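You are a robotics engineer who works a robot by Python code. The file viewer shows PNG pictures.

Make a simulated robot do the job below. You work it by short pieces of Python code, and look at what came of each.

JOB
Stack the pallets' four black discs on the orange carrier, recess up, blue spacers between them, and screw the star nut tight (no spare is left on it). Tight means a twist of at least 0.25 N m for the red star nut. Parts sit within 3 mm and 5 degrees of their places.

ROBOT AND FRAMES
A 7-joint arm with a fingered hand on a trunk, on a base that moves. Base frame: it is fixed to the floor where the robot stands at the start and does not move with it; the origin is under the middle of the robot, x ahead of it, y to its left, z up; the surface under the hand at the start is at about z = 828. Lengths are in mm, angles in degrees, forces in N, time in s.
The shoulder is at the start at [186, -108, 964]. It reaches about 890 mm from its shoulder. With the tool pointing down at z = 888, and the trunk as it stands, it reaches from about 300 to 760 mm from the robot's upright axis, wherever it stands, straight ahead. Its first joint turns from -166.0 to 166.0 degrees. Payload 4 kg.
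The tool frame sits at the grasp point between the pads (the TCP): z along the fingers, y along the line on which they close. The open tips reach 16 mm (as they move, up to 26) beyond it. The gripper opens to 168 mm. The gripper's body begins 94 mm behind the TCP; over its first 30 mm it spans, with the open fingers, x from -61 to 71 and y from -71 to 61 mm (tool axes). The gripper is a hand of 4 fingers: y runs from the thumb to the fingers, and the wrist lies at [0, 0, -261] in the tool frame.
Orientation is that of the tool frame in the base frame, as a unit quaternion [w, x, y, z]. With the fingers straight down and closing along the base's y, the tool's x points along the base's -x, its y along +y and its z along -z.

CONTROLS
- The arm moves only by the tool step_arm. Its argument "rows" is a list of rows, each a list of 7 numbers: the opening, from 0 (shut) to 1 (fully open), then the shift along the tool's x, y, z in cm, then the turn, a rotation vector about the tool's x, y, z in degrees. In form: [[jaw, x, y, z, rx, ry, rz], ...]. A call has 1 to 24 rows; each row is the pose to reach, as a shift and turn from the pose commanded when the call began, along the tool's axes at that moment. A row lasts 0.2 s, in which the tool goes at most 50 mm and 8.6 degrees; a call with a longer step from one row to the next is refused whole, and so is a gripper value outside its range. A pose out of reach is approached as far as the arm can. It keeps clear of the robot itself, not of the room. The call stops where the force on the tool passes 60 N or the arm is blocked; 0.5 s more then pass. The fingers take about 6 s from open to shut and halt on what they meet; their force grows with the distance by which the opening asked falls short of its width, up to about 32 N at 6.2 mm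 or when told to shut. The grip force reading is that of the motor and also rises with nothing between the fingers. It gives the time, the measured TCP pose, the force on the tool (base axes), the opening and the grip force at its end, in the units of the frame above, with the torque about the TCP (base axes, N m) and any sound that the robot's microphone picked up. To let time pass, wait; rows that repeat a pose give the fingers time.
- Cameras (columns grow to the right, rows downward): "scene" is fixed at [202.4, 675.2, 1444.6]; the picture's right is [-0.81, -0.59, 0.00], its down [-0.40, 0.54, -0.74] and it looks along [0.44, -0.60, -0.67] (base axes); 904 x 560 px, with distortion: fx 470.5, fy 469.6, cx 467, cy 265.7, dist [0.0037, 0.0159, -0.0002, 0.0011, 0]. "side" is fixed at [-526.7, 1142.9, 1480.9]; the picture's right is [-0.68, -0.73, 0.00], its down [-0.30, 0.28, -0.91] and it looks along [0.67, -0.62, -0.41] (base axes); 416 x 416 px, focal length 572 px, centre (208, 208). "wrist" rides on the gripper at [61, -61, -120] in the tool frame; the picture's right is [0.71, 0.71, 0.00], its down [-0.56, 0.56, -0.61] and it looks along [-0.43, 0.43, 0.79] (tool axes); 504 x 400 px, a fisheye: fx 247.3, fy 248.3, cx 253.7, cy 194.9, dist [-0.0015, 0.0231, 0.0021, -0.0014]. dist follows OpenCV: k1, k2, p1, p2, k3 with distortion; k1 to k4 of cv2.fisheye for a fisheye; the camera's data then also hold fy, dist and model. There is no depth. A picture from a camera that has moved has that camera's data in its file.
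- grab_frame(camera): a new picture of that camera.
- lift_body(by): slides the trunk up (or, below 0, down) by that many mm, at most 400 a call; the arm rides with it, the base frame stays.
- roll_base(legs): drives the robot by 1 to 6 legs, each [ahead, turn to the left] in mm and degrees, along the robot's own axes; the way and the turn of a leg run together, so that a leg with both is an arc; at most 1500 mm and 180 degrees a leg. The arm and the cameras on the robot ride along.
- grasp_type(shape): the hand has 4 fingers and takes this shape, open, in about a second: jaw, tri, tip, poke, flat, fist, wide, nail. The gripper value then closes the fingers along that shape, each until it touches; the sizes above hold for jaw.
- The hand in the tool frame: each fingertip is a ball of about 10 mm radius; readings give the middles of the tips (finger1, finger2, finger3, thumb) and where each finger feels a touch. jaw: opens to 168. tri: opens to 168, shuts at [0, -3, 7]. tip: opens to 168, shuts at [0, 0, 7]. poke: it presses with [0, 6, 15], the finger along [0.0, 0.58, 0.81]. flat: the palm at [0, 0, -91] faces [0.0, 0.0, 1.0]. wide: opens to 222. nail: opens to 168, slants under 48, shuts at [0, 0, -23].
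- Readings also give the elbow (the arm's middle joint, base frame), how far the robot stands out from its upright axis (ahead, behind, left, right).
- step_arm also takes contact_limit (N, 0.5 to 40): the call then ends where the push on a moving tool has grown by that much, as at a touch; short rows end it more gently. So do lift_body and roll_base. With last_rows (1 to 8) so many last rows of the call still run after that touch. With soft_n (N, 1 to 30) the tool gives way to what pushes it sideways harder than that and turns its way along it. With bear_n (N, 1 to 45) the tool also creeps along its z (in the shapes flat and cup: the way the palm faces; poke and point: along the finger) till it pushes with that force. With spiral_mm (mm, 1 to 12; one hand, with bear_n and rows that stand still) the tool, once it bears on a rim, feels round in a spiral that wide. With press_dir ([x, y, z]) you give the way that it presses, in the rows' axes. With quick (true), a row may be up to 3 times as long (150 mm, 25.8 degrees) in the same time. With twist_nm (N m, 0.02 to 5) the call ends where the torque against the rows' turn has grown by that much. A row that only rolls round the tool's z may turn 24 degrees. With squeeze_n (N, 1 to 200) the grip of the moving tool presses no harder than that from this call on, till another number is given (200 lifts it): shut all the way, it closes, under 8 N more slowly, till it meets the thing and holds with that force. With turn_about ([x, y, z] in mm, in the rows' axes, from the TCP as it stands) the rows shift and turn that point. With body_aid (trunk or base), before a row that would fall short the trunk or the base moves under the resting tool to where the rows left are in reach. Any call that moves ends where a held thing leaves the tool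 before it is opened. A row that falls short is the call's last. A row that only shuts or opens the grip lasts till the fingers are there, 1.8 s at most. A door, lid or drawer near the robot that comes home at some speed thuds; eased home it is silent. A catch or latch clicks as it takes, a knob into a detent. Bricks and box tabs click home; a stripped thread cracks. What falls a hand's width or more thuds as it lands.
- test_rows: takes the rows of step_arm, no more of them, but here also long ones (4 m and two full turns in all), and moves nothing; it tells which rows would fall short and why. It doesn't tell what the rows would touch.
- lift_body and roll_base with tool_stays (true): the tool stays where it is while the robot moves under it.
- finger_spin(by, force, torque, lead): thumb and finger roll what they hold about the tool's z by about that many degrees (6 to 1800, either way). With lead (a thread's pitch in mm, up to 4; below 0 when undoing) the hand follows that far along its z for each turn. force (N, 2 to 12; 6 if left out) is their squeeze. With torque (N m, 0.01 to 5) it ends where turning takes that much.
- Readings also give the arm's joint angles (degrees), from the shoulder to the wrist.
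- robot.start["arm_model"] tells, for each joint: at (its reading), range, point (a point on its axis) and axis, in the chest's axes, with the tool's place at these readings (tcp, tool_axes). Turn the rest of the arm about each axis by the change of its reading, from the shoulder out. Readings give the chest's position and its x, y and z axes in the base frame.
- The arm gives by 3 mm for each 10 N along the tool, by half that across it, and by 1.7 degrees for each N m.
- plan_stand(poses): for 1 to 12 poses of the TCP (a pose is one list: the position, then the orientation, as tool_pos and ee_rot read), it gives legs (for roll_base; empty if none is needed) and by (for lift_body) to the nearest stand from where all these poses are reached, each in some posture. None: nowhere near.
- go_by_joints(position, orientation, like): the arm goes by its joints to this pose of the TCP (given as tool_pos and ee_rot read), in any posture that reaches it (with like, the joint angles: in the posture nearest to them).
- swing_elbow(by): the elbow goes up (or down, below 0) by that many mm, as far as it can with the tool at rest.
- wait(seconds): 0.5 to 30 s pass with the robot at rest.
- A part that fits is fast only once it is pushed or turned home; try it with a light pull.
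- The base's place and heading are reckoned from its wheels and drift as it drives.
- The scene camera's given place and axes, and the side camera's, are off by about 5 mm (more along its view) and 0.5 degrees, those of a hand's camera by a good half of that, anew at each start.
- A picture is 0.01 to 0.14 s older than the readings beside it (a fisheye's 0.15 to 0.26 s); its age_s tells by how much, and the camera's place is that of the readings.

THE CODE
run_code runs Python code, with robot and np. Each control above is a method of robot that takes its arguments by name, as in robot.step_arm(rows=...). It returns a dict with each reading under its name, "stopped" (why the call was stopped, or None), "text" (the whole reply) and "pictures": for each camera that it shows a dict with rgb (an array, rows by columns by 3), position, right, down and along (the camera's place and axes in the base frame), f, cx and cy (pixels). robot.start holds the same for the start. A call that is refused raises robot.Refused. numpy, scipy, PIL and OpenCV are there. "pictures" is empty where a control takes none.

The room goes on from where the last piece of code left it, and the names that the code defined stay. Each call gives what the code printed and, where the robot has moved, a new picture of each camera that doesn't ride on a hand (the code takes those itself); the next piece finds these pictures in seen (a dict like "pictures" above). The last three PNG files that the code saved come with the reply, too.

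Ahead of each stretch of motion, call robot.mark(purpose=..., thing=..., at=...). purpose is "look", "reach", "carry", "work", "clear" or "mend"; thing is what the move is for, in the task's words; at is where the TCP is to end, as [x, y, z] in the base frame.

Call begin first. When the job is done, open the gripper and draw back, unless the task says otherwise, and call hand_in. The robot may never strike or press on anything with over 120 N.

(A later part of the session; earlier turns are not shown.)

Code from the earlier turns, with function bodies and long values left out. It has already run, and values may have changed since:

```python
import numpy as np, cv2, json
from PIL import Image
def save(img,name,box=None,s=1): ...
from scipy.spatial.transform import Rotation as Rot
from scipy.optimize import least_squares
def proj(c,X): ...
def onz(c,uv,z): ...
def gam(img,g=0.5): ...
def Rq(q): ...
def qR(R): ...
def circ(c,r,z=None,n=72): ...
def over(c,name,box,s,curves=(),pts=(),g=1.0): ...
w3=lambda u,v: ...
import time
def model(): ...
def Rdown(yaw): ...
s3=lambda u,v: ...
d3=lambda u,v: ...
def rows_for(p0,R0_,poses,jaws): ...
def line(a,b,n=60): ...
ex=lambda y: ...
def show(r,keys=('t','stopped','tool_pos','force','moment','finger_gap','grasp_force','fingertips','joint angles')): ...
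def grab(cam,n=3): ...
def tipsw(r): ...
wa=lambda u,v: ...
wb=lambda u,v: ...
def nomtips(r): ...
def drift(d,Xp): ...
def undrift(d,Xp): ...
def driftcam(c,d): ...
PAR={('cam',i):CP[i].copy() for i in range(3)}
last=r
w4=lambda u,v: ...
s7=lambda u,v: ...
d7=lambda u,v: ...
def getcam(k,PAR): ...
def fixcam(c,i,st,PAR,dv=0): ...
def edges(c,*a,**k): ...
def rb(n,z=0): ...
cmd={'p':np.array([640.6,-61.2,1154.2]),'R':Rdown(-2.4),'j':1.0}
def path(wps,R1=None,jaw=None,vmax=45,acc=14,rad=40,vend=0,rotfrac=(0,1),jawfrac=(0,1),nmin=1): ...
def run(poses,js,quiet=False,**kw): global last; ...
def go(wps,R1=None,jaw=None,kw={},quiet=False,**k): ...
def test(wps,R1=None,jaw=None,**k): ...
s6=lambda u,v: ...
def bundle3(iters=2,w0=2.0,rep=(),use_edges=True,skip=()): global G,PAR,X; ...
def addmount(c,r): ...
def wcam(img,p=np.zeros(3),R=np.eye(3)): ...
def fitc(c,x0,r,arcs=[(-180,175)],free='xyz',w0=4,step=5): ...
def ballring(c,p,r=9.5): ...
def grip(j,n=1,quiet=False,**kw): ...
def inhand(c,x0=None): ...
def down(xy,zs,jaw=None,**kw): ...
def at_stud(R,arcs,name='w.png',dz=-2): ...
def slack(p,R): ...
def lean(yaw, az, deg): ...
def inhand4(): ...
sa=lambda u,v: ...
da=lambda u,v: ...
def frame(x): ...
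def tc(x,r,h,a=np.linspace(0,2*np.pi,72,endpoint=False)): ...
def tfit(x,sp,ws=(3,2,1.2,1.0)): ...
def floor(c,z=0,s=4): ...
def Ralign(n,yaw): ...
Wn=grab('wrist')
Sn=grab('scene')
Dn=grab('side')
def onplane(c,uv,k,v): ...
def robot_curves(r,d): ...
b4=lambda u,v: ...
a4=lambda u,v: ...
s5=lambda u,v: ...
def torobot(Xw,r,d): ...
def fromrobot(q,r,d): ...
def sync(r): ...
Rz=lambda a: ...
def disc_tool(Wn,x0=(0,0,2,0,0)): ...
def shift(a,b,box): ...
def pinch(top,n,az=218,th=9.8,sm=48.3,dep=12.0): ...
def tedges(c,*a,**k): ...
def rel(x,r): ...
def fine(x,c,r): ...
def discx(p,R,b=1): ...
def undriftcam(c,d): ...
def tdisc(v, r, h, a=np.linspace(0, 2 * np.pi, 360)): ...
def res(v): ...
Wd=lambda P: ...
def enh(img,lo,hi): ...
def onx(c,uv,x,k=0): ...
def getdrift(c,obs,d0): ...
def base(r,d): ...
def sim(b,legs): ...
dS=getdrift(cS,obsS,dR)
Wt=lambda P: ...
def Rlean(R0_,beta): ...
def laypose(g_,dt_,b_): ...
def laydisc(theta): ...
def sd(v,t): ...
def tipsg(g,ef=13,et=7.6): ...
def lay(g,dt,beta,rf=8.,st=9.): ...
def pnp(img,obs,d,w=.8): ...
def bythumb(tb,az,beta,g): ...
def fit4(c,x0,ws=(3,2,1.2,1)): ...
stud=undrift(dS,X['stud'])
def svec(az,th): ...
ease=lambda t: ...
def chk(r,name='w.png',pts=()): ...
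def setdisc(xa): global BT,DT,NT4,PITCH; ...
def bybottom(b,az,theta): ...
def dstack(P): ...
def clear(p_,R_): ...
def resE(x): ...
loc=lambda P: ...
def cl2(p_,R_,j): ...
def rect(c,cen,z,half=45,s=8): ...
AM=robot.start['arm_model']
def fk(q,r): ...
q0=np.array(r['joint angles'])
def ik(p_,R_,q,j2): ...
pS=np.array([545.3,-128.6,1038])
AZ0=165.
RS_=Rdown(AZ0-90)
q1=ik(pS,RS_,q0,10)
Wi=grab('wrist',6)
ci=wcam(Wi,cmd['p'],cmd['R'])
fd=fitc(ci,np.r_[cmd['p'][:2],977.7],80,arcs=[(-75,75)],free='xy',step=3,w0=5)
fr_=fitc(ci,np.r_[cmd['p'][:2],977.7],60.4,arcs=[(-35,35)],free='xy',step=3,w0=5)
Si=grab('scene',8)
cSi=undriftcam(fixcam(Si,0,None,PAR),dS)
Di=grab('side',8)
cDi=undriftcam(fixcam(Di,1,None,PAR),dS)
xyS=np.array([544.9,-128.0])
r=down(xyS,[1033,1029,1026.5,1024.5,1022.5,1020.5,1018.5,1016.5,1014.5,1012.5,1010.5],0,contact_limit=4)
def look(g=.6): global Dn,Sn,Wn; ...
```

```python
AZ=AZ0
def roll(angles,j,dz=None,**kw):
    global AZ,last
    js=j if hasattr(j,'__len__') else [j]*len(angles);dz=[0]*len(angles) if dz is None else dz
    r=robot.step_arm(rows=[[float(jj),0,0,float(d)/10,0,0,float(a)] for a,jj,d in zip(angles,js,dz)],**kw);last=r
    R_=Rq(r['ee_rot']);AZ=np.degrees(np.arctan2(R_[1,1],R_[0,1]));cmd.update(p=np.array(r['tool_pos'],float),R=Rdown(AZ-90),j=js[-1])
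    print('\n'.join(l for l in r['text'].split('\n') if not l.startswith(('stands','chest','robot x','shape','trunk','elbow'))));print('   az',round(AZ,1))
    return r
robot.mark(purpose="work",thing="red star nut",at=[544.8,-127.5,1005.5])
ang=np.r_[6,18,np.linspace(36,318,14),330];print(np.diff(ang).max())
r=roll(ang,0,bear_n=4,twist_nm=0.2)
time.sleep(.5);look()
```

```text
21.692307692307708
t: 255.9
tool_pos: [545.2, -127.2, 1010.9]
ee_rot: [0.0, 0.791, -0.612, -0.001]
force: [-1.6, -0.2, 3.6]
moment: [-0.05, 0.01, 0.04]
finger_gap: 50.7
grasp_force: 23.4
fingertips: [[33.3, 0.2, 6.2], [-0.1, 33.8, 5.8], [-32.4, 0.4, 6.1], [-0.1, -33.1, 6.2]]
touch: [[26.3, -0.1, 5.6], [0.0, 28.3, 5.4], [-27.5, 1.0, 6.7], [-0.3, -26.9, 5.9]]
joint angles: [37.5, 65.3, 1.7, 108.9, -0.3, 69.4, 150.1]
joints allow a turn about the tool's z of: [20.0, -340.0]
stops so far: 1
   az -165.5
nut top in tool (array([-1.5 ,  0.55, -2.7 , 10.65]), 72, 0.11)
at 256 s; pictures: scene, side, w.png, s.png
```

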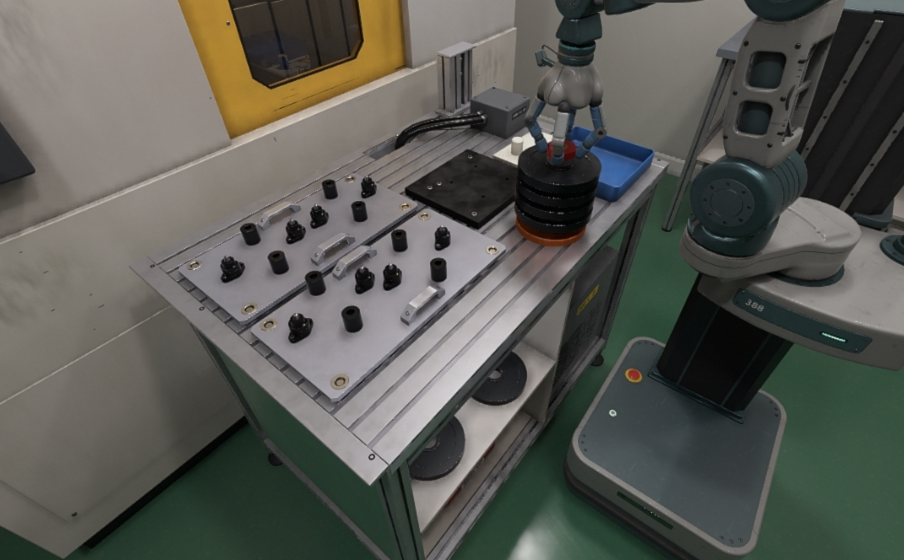

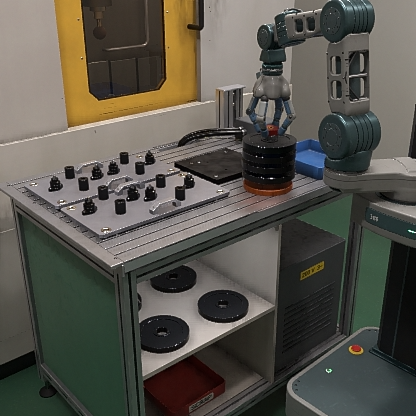

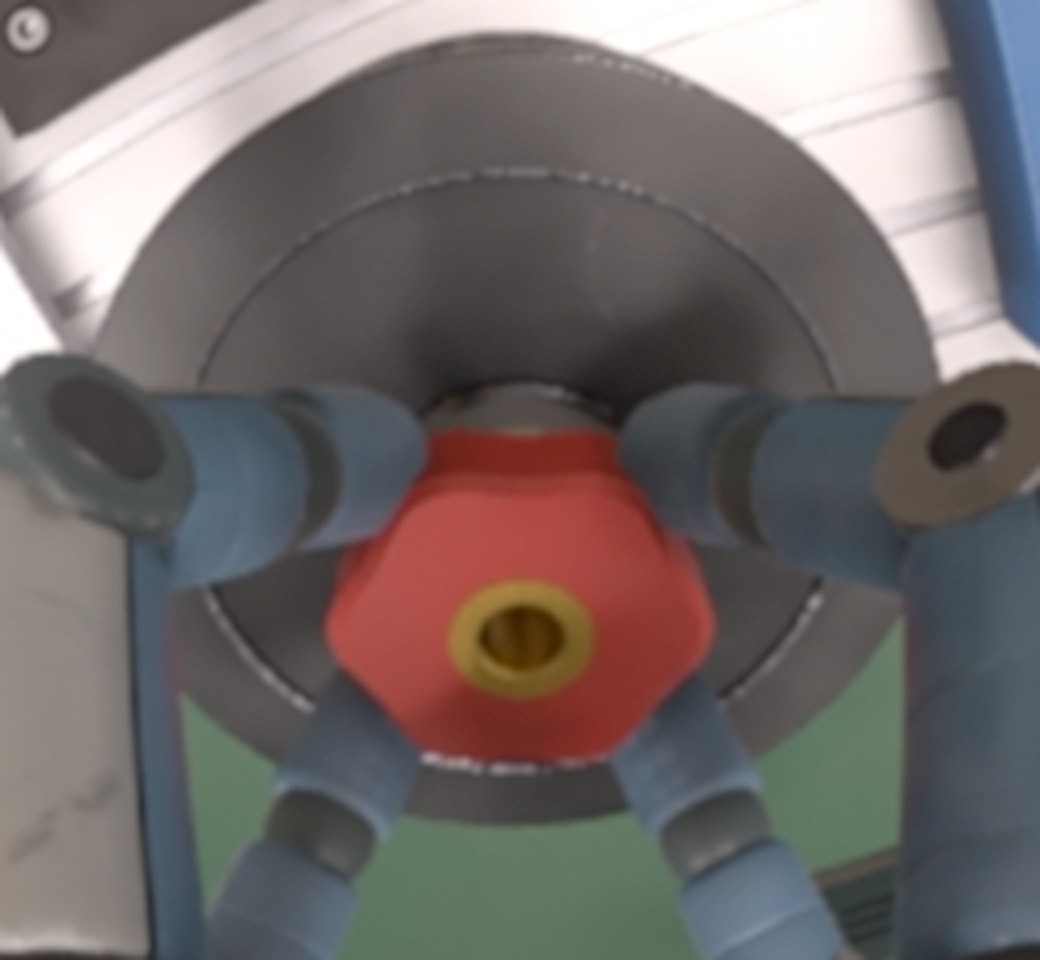

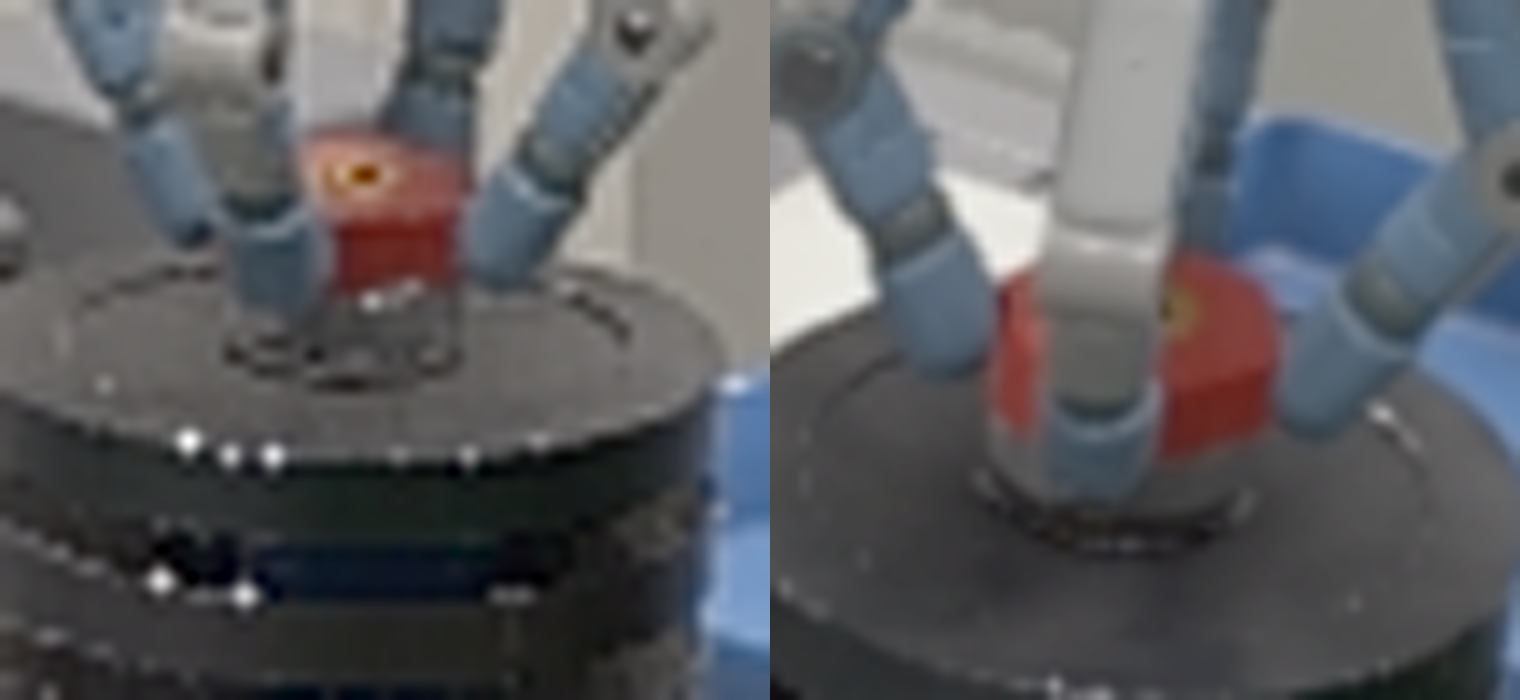

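```python
def back(a=330):
    n=int(np.ceil(a/23.7));an=np.r_[0,-np.linspace(a/n,a,n)]
    return roll(an,68/168,dz=np.r_[0,[-1.3]*n])
robot.mark(purpose="work",thing="red star nut",at=[544.8,-127.5,1005.5])
r=back()
time.sleep(.4);look()
if not r['stopped'] and not r.get('touch'):
    r=roll([0,0],0)
    r=roll(np.r_[10,np.linspace(32,318,14),330],0,bear_n=4,twist_nm=0.2)
    os_=Image.open('w.png');os_.save('w0.png')
    time.sleep(.4);look()
```

```text
t: 260.4
tool_pos: [545.0, -128.1, 1012.5]
ee_rot: [-0.003, -0.61, 0.792, -0.001]
force: [-0.2, 1.1, 0.1]
moment: [0.0, 0.02, -0.06]
finger_gap: 69.2
grasp_force: 0.0
fingertips: [[44.5, 0.3, 7.0], [0.7, 44.7, 5.7], [-42.7, -0.5, 5.7], [-1.4, -43.9, 5.3]]
joint angles: [74.4, 11.7, -12.4, 123.6, 0.8, 69.0, -164.8]
joints allow a turn about the tool's z of: [350.0, -10.0]
stops so far: 1
   az 165.2
nut top in tool (array([-2.29,  0.39, -2.7 , 10.65]), 72, 0.1)
t: 262.7
tool_pos: [545.1, -128.3, 1012.2]
ee_rot: [-0.004, -0.608, 0.794, 0.001]
force: [0.1, -0.2, -0.4]
mean force: [0.0, -0.15, 0.06]
moment: [0.01, 0.08, 0.01]
finger_gap: 51.4
grasp_force: 23.5
fingertips: [[33.3, 0.2, 5.8], [0.0, 34.1, 6.1], [-34.2, 0.1, 5.6], [-0.1, -31.9, 5.2]]
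touch: [[26.4, -0.1, 4.9], [0.0, 28.2, 6.5], [-28.5, 0.4, 5.6], [-0.2, -25.0, 4.7]]
joint angles: [74.4, 12.0, -12.3, 123.5, 0.5, 69.1, -164.4]
joints allow a turn about the tool's z of: [350.0, -10.0]
stops so far: 1
   az 164.9
t: 266.5
tool_pos: [545.6, -128.1, 1010.2]
ee_rot: [0.002, 0.792, -0.611, 0.001]
force: [0.1, 3.2, 4.8]
moment: [0.04, -0.03, 0.04]
finger_gap: 51.3
grasp_force: 24.3
fingertips: [[32.3, -0.1, 6.0], [0.0, 34.1, 6.1], [-34.2, 0.1, 5.6], [0.0, -32.8, 5.5]]
touch: [[26.4, 0.2, 5.3], [0.1, 27.7, 5.2], [-28.1, 0.5, 6.3], [0.2, -26.7, 6.2]]
joint angles: [36.9, 65.8, 2.2, 108.8, 0.6, 69.0, 149.4]
joints allow a turn about the tool's z of: [20.0, -340.0]
stops so far: 1
   az -165.3
nut top in tool (array([-2.13,  0.77, -2.7 , 10.65]), 72, 0.23)
at 267 s; pictures: scene, side, w0.png, w.png, s.png
```

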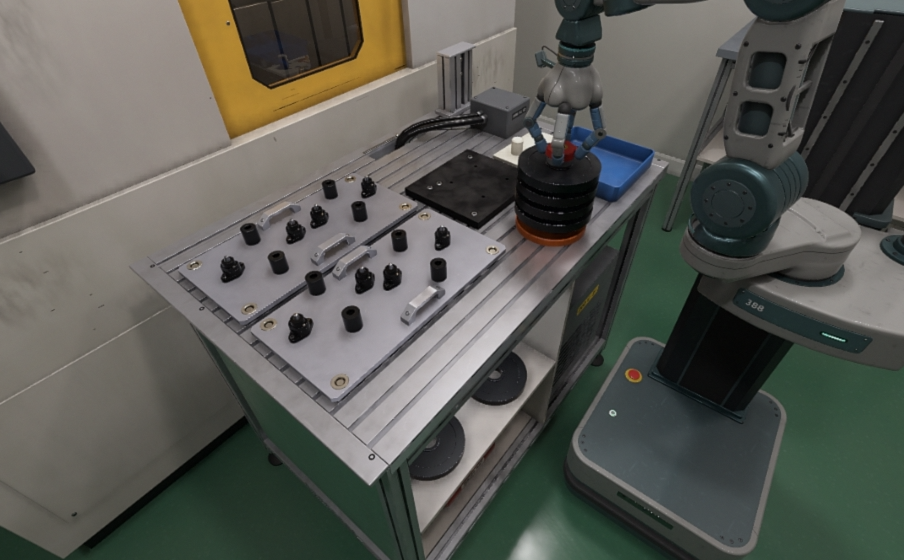

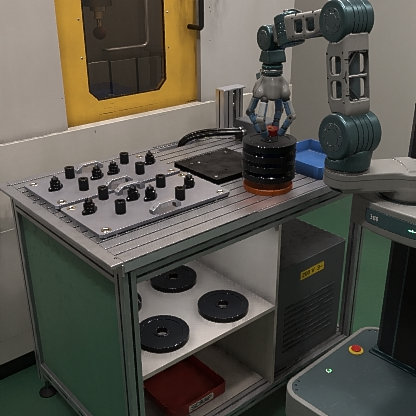

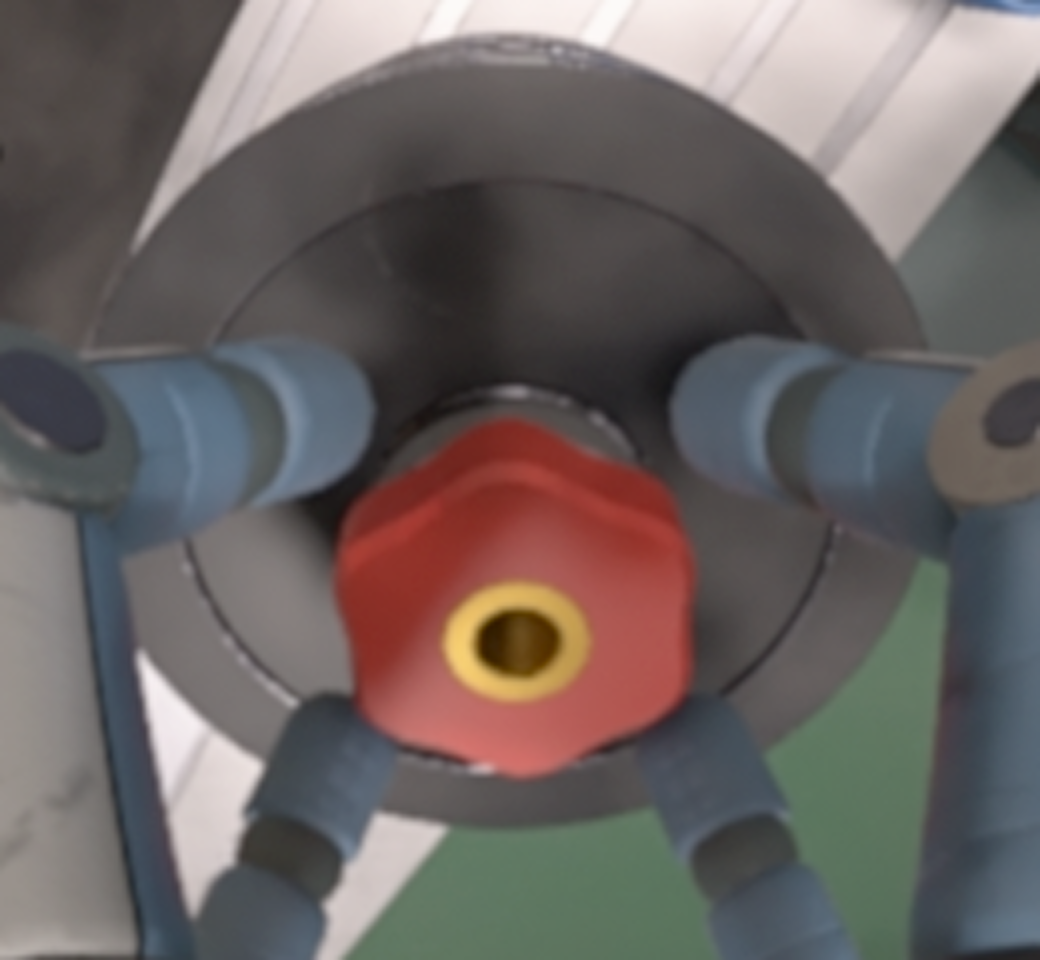

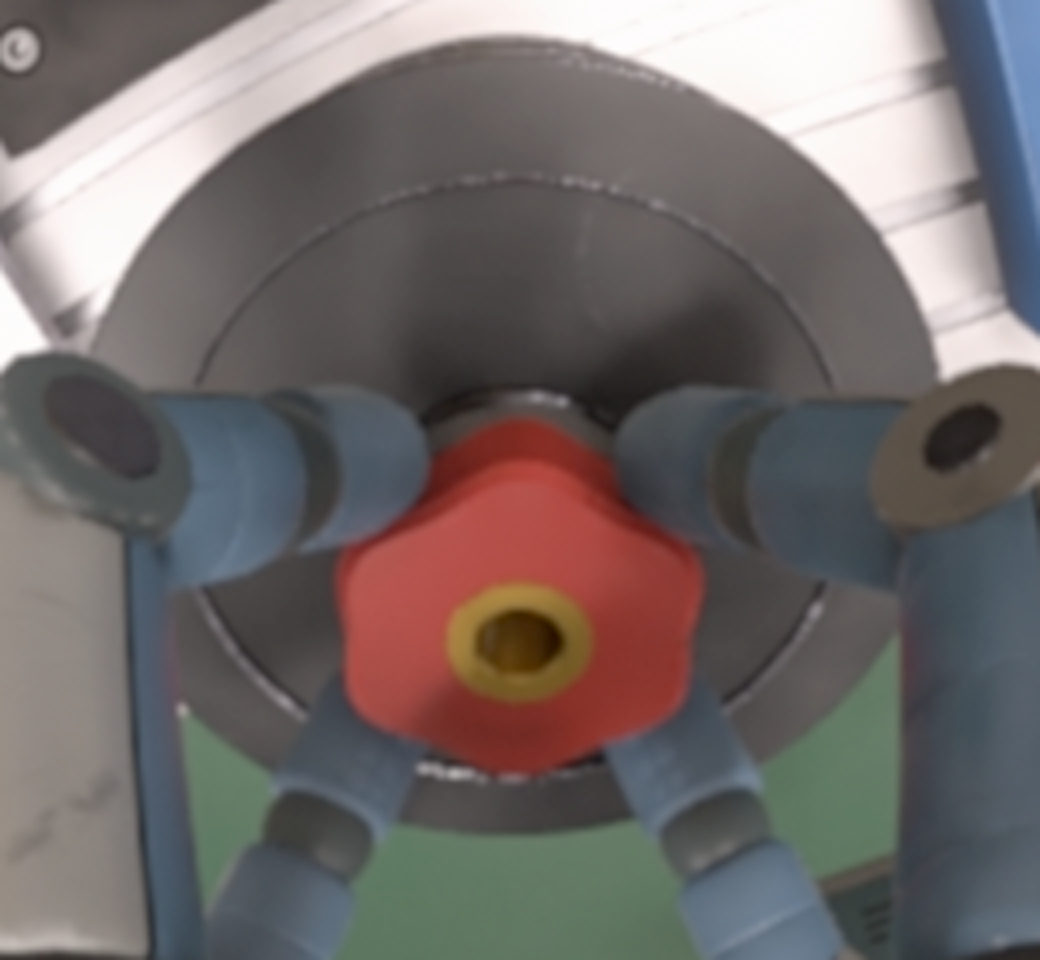

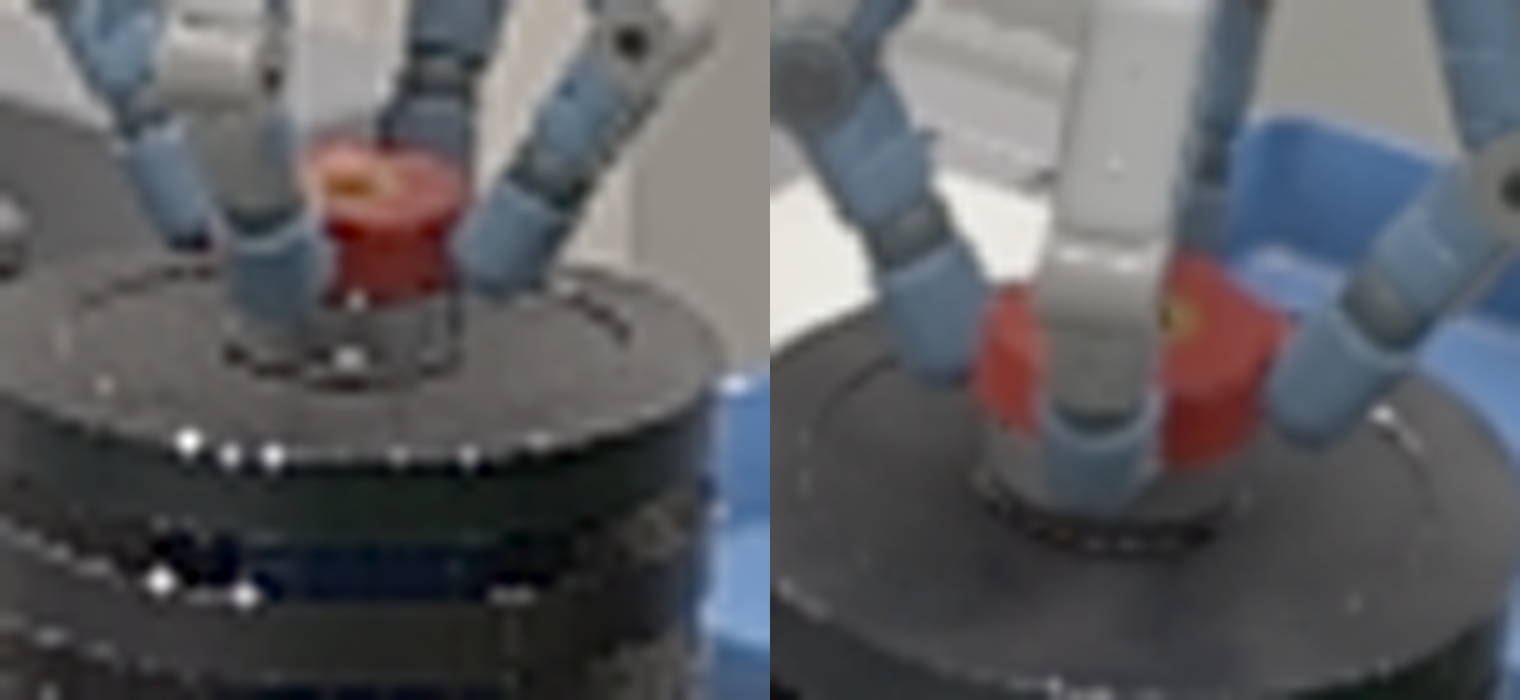

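```python
r=back()
time.sleep(.4);look();Image.open('s.png').save('s0.png');Sk,Dk,Wk=Sn,Dn,Wn
if not r['stopped'] and not r.get('touch'):
    r=roll([0,0],0)
    r=roll(np.r_[10,np.linspace(32,318,14),330],0,bear_n=4,twist_nm=0.15)
    time.sleep(.4);look()
```

```text
t: 271.2
tool_pos: [544.7, -130.4, 1009.0]
ee_rot: [-0.001, -0.607, 0.795, -0.001]
force: [-0.8, 1.2, 0.0]
moment: [-0.01, 0.01, -0.02]
finger_gap: 68.1
grasp_force: 0.0
fingertips: [[43.4, -0.3, 6.8], [-0.2, 44.1, 6.2], [-43.6, -0.1, 6.7], [0.1, -44.5, 6.8]]
joint angles: [71.6, 16.5, -12.0, 123.8, 0.8, 68.2, -166.4]
joints allow a turn about the tool's z of: [350.0, -10.0]
stops so far: 1
   az 164.7
nut top in tool (array([ 0.46, -0.5 , -2.7 , 10.65]), 23, 0.17)
t: 272.7
tool_pos: [544.3, -130.2, 1009.0]
ee_rot: [-0.002, -0.607, 0.795, 0.0]
force: [0.5, 0.0, -0.3]
mean force: [0.18, -0.37, 0.05]
moment: [0.06, -0.01, -0.01]
finger_gap: 50.2
grasp_force: 24.5
fingertips: [[32.5, -0.6, 5.7], [0.0, 33.8, 5.4], [-36.1, 0.2, 6.3], [-0.2, -32.0, 6.5]]
touch: [[24.8, 0.1, 6.6], [-0.7, 28.3, 5.9], [-29.0, -0.3, 6.2], [0.3, -25.7, 5.4]]
joint angles: [71.6, 16.6, -11.8, 123.8, 0.6, 68.1, -166.4]
joints allow a turn about the tool's z of: [350.0, -10.0]
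stops so far: 1
   az 164.7
t: 276.4
tool_pos: [545.1, -130.7, 1006.6]
ee_rot: [-0.002, 0.793, -0.609, 0.001]
force: [3.9, 2.0, 2.6]
moment: [-0.04, 0.07, 0.04]
finger_gap: 50.3
grasp_force: 24.0
fingertips: [[32.5, -0.6, 5.7], [0.0, 33.8, 5.4], [-36.1, 0.2, 6.3], [-0.2, -32.0, 6.5]]
touch: [[24.8, 0.3, 6.1], [0.3, 27.8, 5.4], [-29.4, 0.5, 6.2], [0.5, -25.8, 5.9]]
joint angles: [36.1, 67.3, 2.8, 108.8, -0.4, 68.2, 149.3]
joints allow a turn about the tool's z of: [20.0, -340.0]
stops so far: 1
   az -165.0
nut top in tool (array([ 0.8 , -0.31, -2.7 , 10.65]), 20, 0.38)
at 276 s; pictures: scene, side, s0.png, w.png, s.png
```

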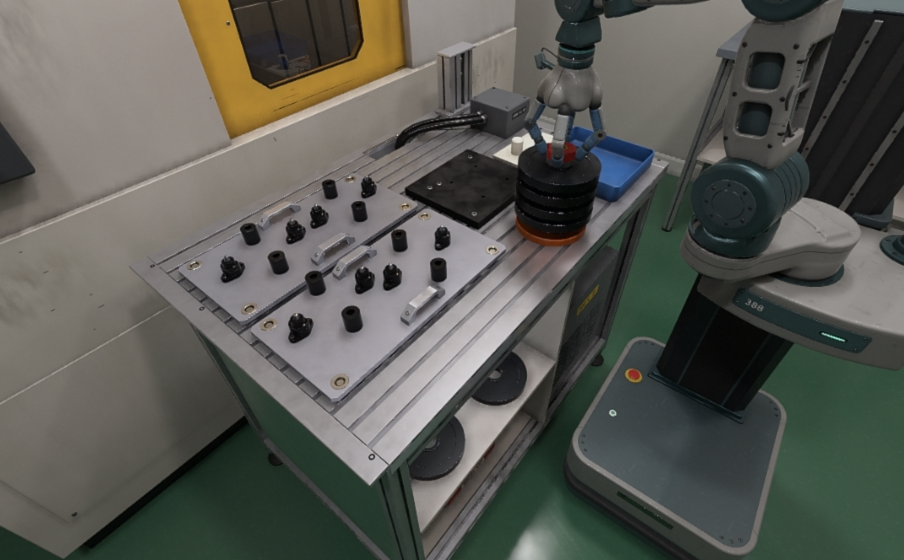

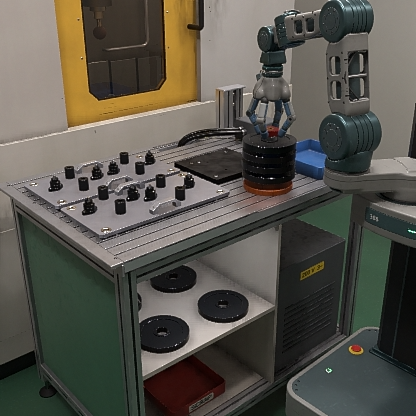

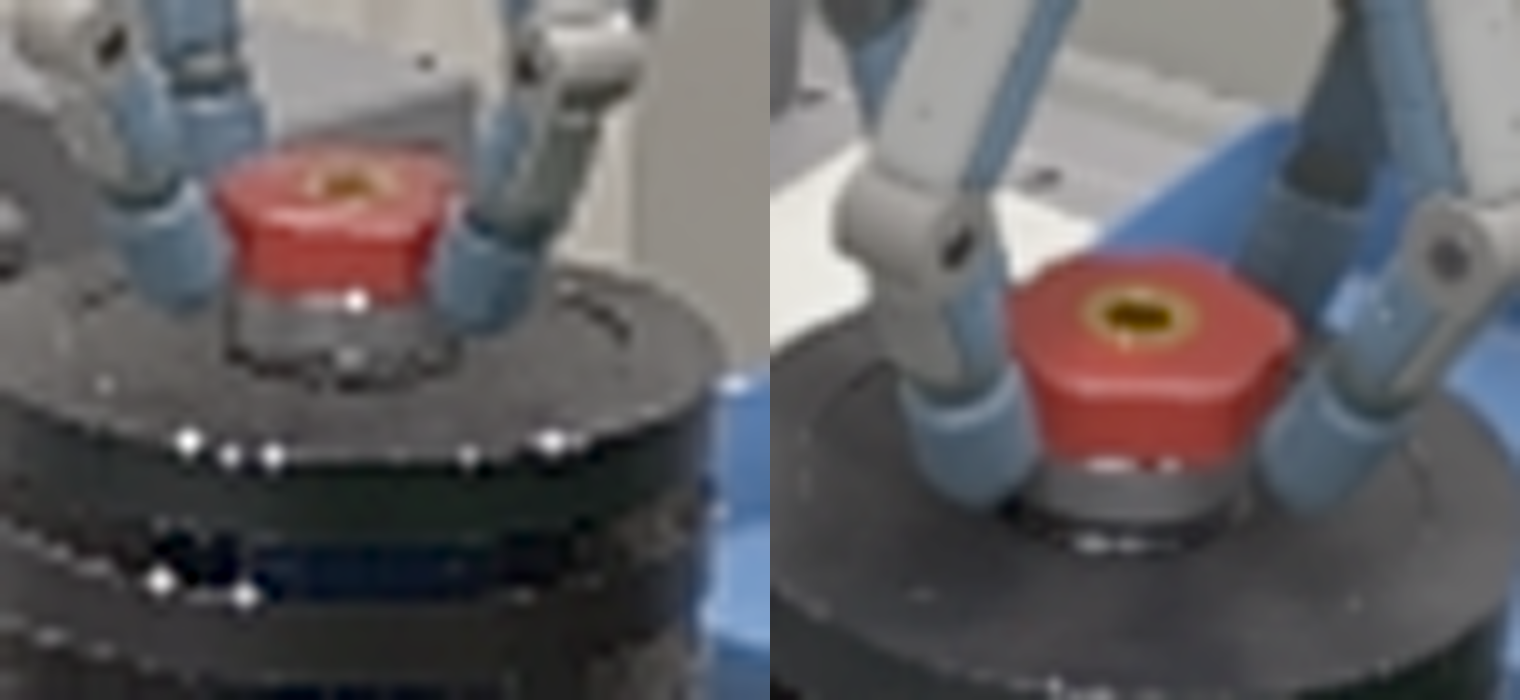

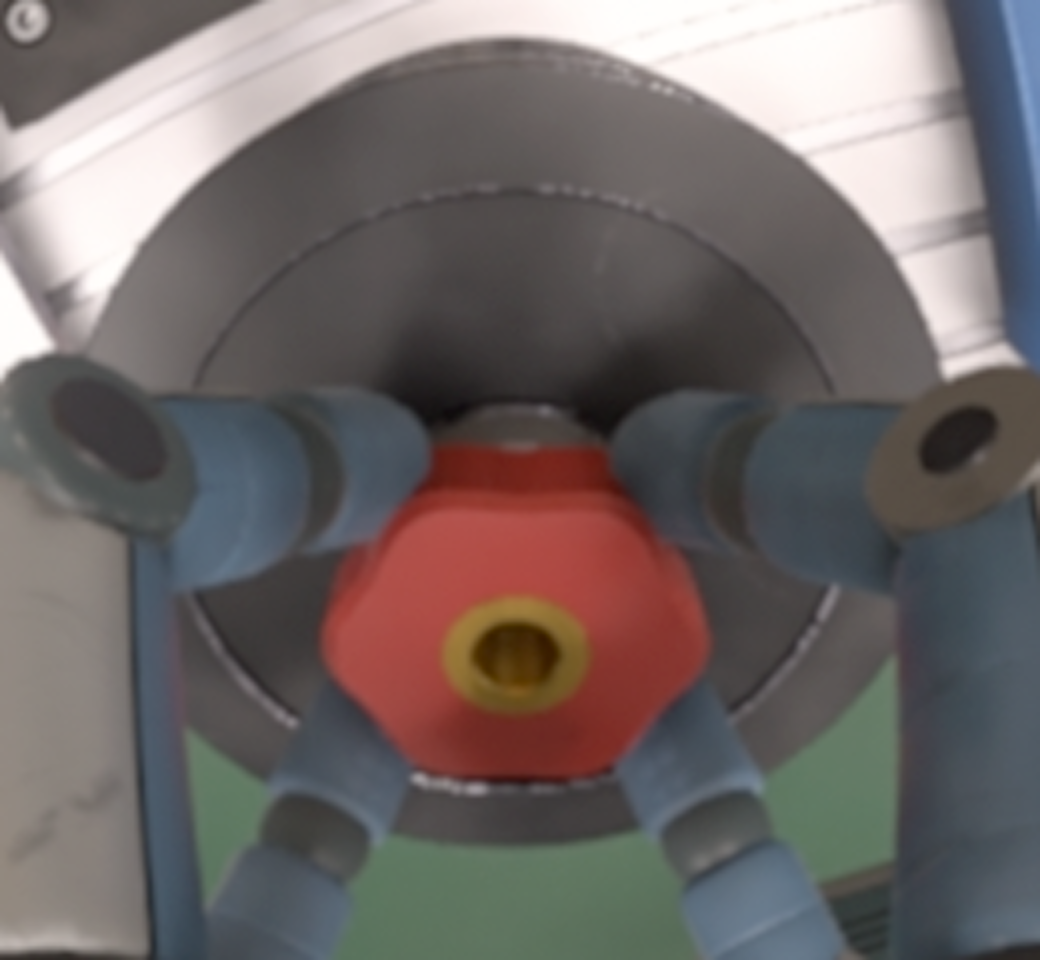

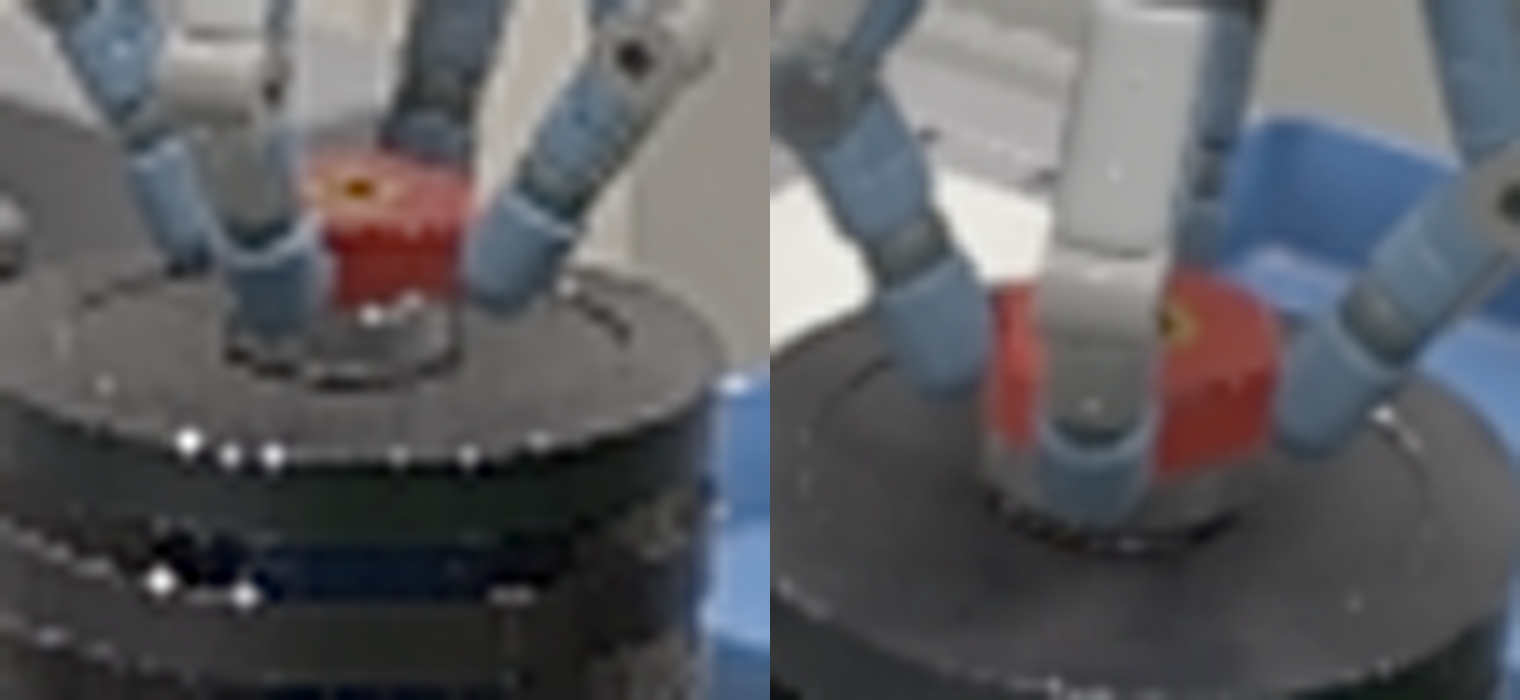

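```python
def back(a=330,shift=(0,0,1.5)):
    global AZ,last
    n=int(np.ceil(a/23.7));d=cmd['R'].T@np.array(shift,float)/10
    rows=[[68/168,0,0,0,0,0,0]]+[[68/168,*map(float,d*i/n),0,0,float(-a*i/n)] for i in range(1,n+1)]
    r=robot.step_arm(rows=rows);last=r
    R_=Rq(r['ee_rot']);AZ=np.degrees(np.arctan2(R_[1,1],R_[0,1]));cmd.update(p=np.array(r['tool_pos'],float),R=Rdown(AZ-90),j=68/168)
    print('back',r['stopped'],r['tool_pos'],round(AZ,1),r['joint angles'],r.get('touch'));return r
def nutz(S_):
    c=undriftcam(fixcam(S_,0,None,PAR),dS);im=S_['rgb'][135:162,550:575].astype(float)
    w=np.clip((im[...,1]-im[...,2])/(im[...,1]+im[...,2]+10)-.15,0,None);yy,xx=np.mgrid[135:162,550:575];uv=np.array([(xx*w).sum(),(yy*w).sum()])/w.sum()
    zs=np.arange(1000,1025,.05);return uv.round(2),zs[np.abs(proj(c,np.c_[np.tile(stud[:2],(len(zs),1)),zs])[:,1]-uv[1]).argmin()].round(1)
print(nutz(Sk))
r=back(shift=(0,2.2,2.5))
time.sleep(.4);look();Image.open('s.png').save('s0.png');Sl=Sn;print(nutz(Sl))
if not r['stopped'] and not r.get('touch'):
    r=roll([0,0],0)
    r=roll(np.r_[8,np.linspace(25,322,18),330],0,bear_n=3,twist_nm=0.15)
    time.sleep(.4);look()
```

```text
(array([561.52, 146.17]), np.float64(1012.4))
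back None [544.5, -128.7, 1006.9] 164.9 [69.2, 20.5, -11.2, 123.6, -0.1, 67.7, -167.2] None
nut top in tool (array([-1.55,  0.95, -2.7 , 10.65]), 72, 0.11)
(array([561.36, 146.8 ]), np.float64(1011.1))
t: 283.1
tool_pos: [544.8, -128.2, 1005.7]
ee_rot: [-0.002, -0.608, 0.794, 0.002]
force: [-0.9, -0.3, -0.8]
mean force: [-0.01, 0.15, 0.25]
moment: [0.02, 0.09, -0.01]
finger_gap: 52.4
grasp_force: 24.4
fingertips: [[33.0, 0.0, 6.1], [-0.5, 34.0, 5.8], [-32.6, -0.6, 7.1], [-0.2, -32.1, 4.5]]
touch: [[27.1, 0.4, 6.2], [-0.1, 27.9, 6.0], [-27.3, 0.0, 5.9], [-0.2, -27.8, 5.3]]
joint angles: [69.2, 20.5, -11.1, 123.6, 0.0, 67.7, -167.1]
joints allow a turn about the tool's z of: [350.0, -10.0]
stops so far: 1
   az 164.9
t: 287.6
tool_pos: [544.5, -129.0, 1003.5]
ee_rot: [0.0, 0.792, -0.611, -0.001]
force: [-1.1, 0.7, 3.2]
moment: [-0.02, 0.15, 0.06]
finger_gap: 52.4
grasp_force: 24.1
fingertips: [[33.0, 0.0, 6.1], [-0.7, 32.7, 5.8], [-32.6, -0.6, 7.1], [-0.2, -32.1, 4.5]]
touch: [[26.8, 0.0, 5.9], [-0.4, 27.4, 5.2], [-26.6, 0.1, 6.9], [0.9, -26.9, 4.5]]
joint angles: [35.0, 68.3, 3.5, 108.5, -0.3, 68.0, 149.5]
joints allow a turn about the tool's z of: [20.0, -340.0]
stops so far: 1
   az -165.3
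nut top in tool (array([-2.18,  2.1 , -2.7 , 10.65]), 59, 0.27)
at 288 s; pictures: scene, side, s0.png, w.png, s.png
```

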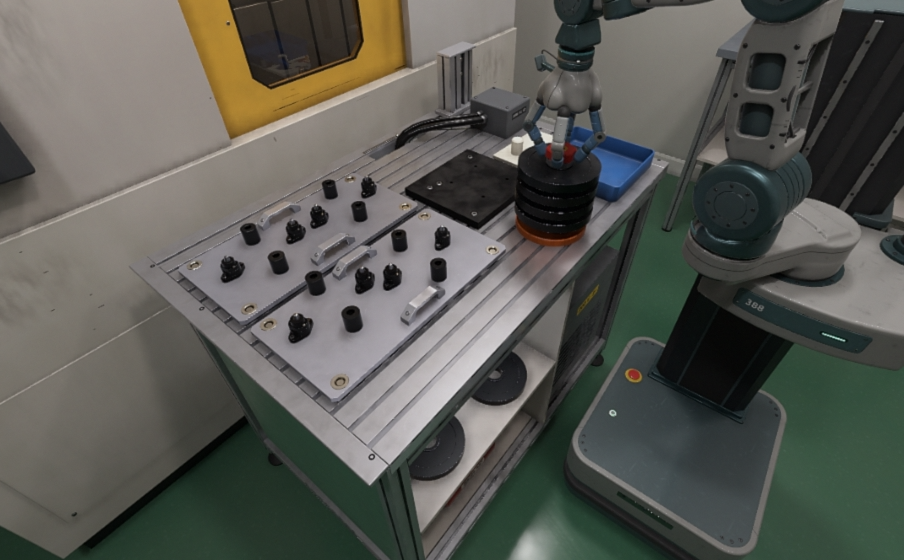

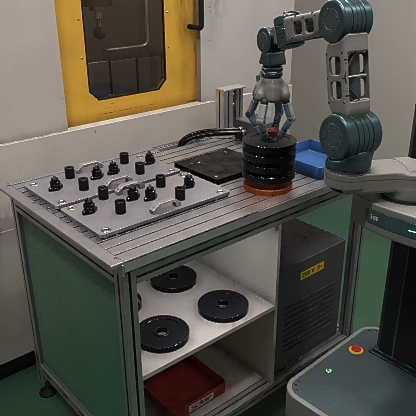

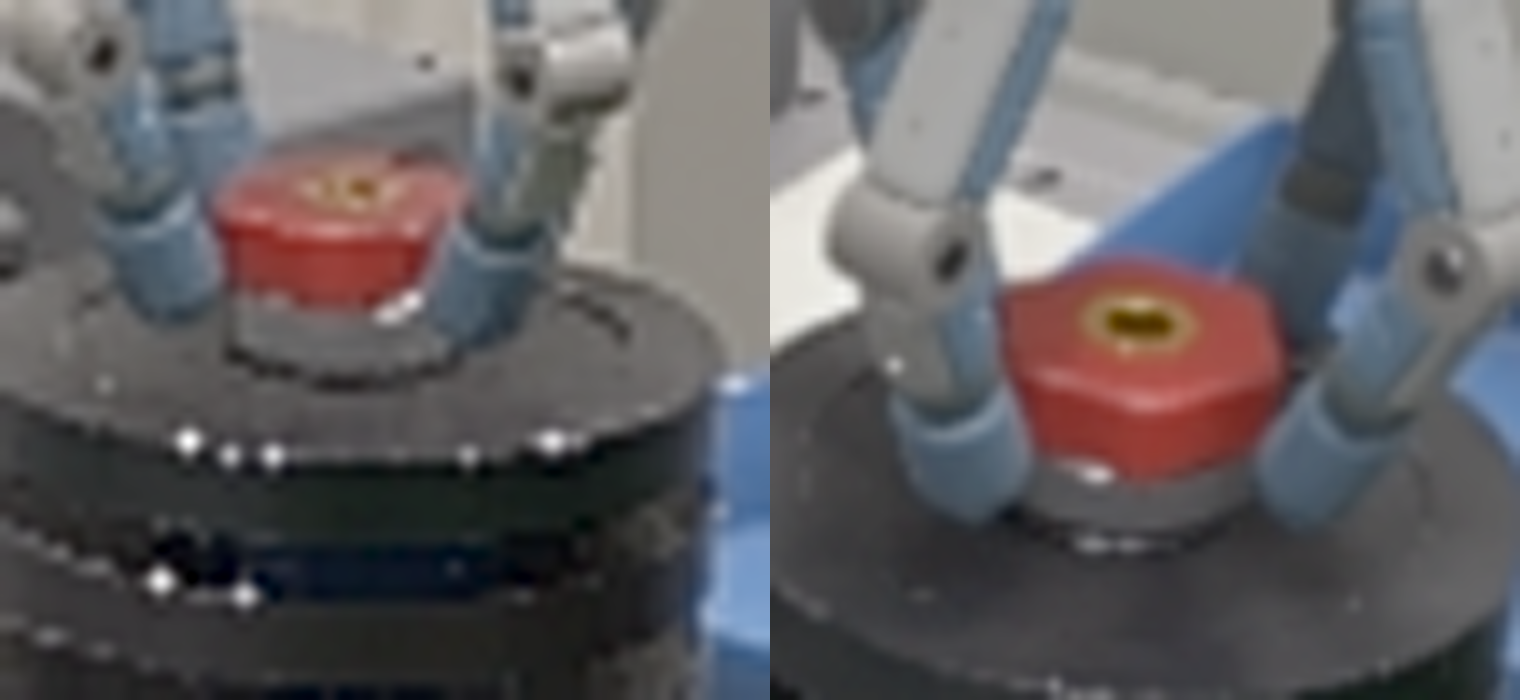

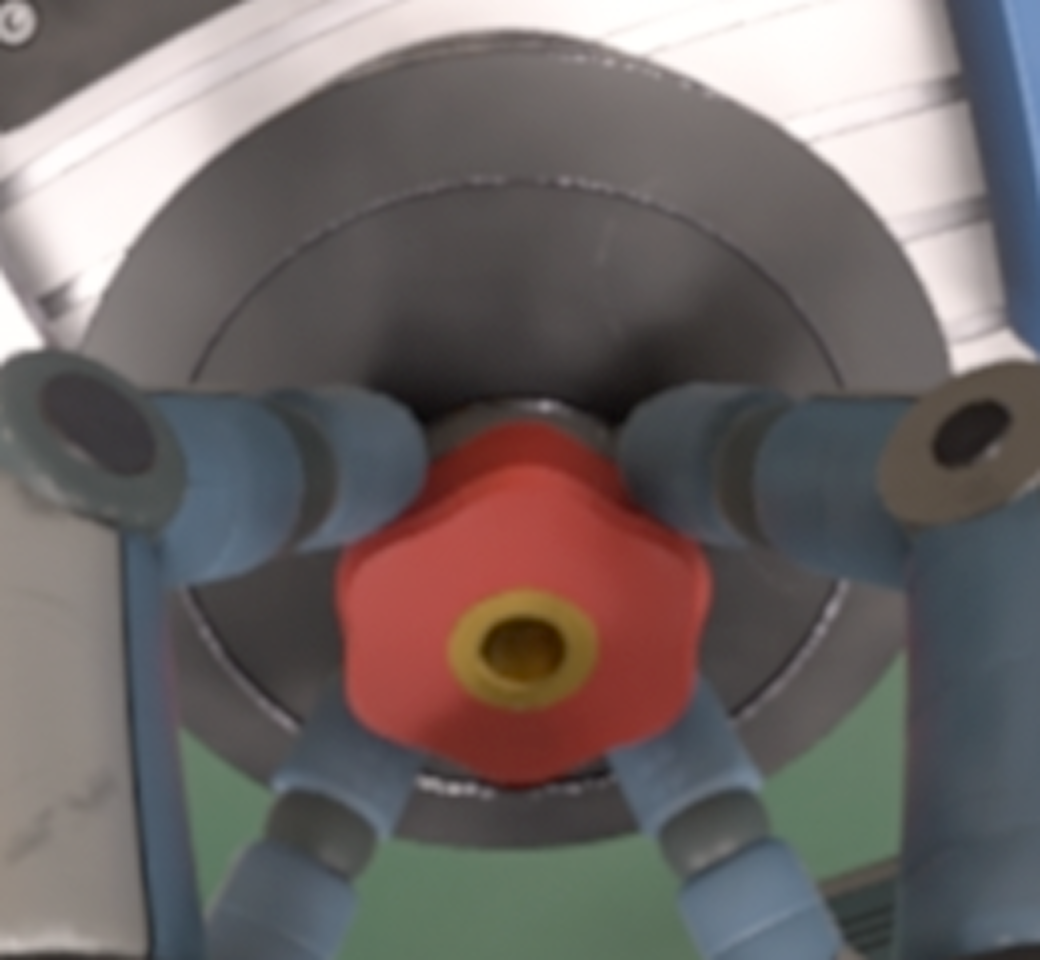

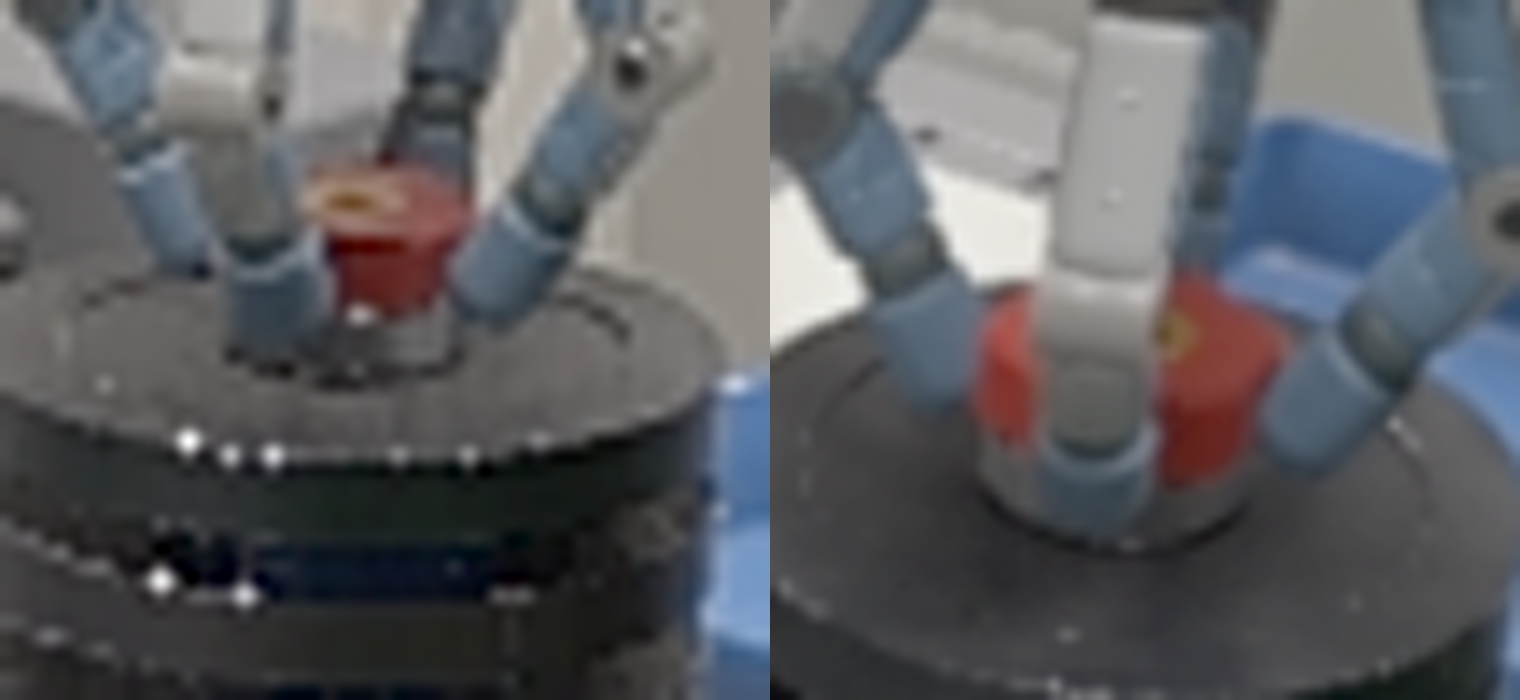

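```python
r=back(shift=(0,0.5,4))
time.sleep(.4);look();Image.open('s.png').save('s0.png');Sm=Sn;print(nutz(Sm))
if not r['stopped'] and not r.get('touch'):
    r=roll([0,0],0)
    r=roll(np.r_[8,np.linspace(22,322,22),330],0,bear_n=3,twist_nm=0.15)
    time.sleep(.4);look()
```

```text
back None [544.1, -125.9, 1005.5] 165.5 [67.6, 22.7, -11.0, 123.3, 0.0, 67.7, -168.5] None
nut top in tool (array([ 0.08, -0.45, -2.7 , 10.65]), 72, 0.1)
(array([561.21, 147.6 ]), np.float64(1009.4))
t: 293.6
tool_pos: [544.1, -126.0, 1005.2]
ee_rot: [-0.001, -0.609, 0.793, 0.001]
force: [-0.5, -0.2, -0.4]
mean force: [0.11, -0.02, 0.18]
moment: [0.0, 0.12, -0.02]
finger_gap: 50.7
grasp_force: 24.0
fingertips: [[34.4, 0.3, 5.6], [0.0, 33.2, 7.0], [-32.3, 0.1, 6.2], [0.4, -33.0, 5.5]]
touch: [[27.8, 0.2, 6.3], [-0.5, 27.3, 7.7], [-25.1, 0.3, 6.1], [0.4, -27.0, 6.3]]
joint angles: [67.6, 22.8, -10.8, 123.2, -0.1, 67.8, -168.1]
joints allow a turn about the tool's z of: [350.0, -10.0]
stops so far: 1
   az 165.0
t: 296.8
tool_pos: [543.5, -128.8, 1005.1]
ee_rot: [0.002, 0.738, 0.674, 0.002]
force: [-1.0, -0.7, 0.6]
moment: [0.0, -0.04, -0.36]
finger_gap: 50.6
grasp_force: 23.8
fingertips: [[34.2, 0.2, 6.1], [0.2, 33.0, 5.8], [-32.3, 0.1, 6.2], [0.4, -33.0, 5.5]]
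touch: [[28.1, 0.2, 6.8], [0.1, 27.2, 6.2], [-26.0, -0.1, 5.9], [-0.5, -27.0, 6.1]]
joint angles: [47.0, 53.3, -3.3, 115.8, 0.0, 67.2, -7.9]
joints allow a turn about the tool's z of: [180.0, -180.0]
stops so far: 1
stopped in row 14: the torque grew by the amount asked; the commanded pose is now the measured one
   az -5.2
nut top in tool (array([-0.28,  0.26, -2.7 , 10.65]), 72, 0.31)
at 297 s; pictures: scene, side, s0.png, w.png, s.png
```

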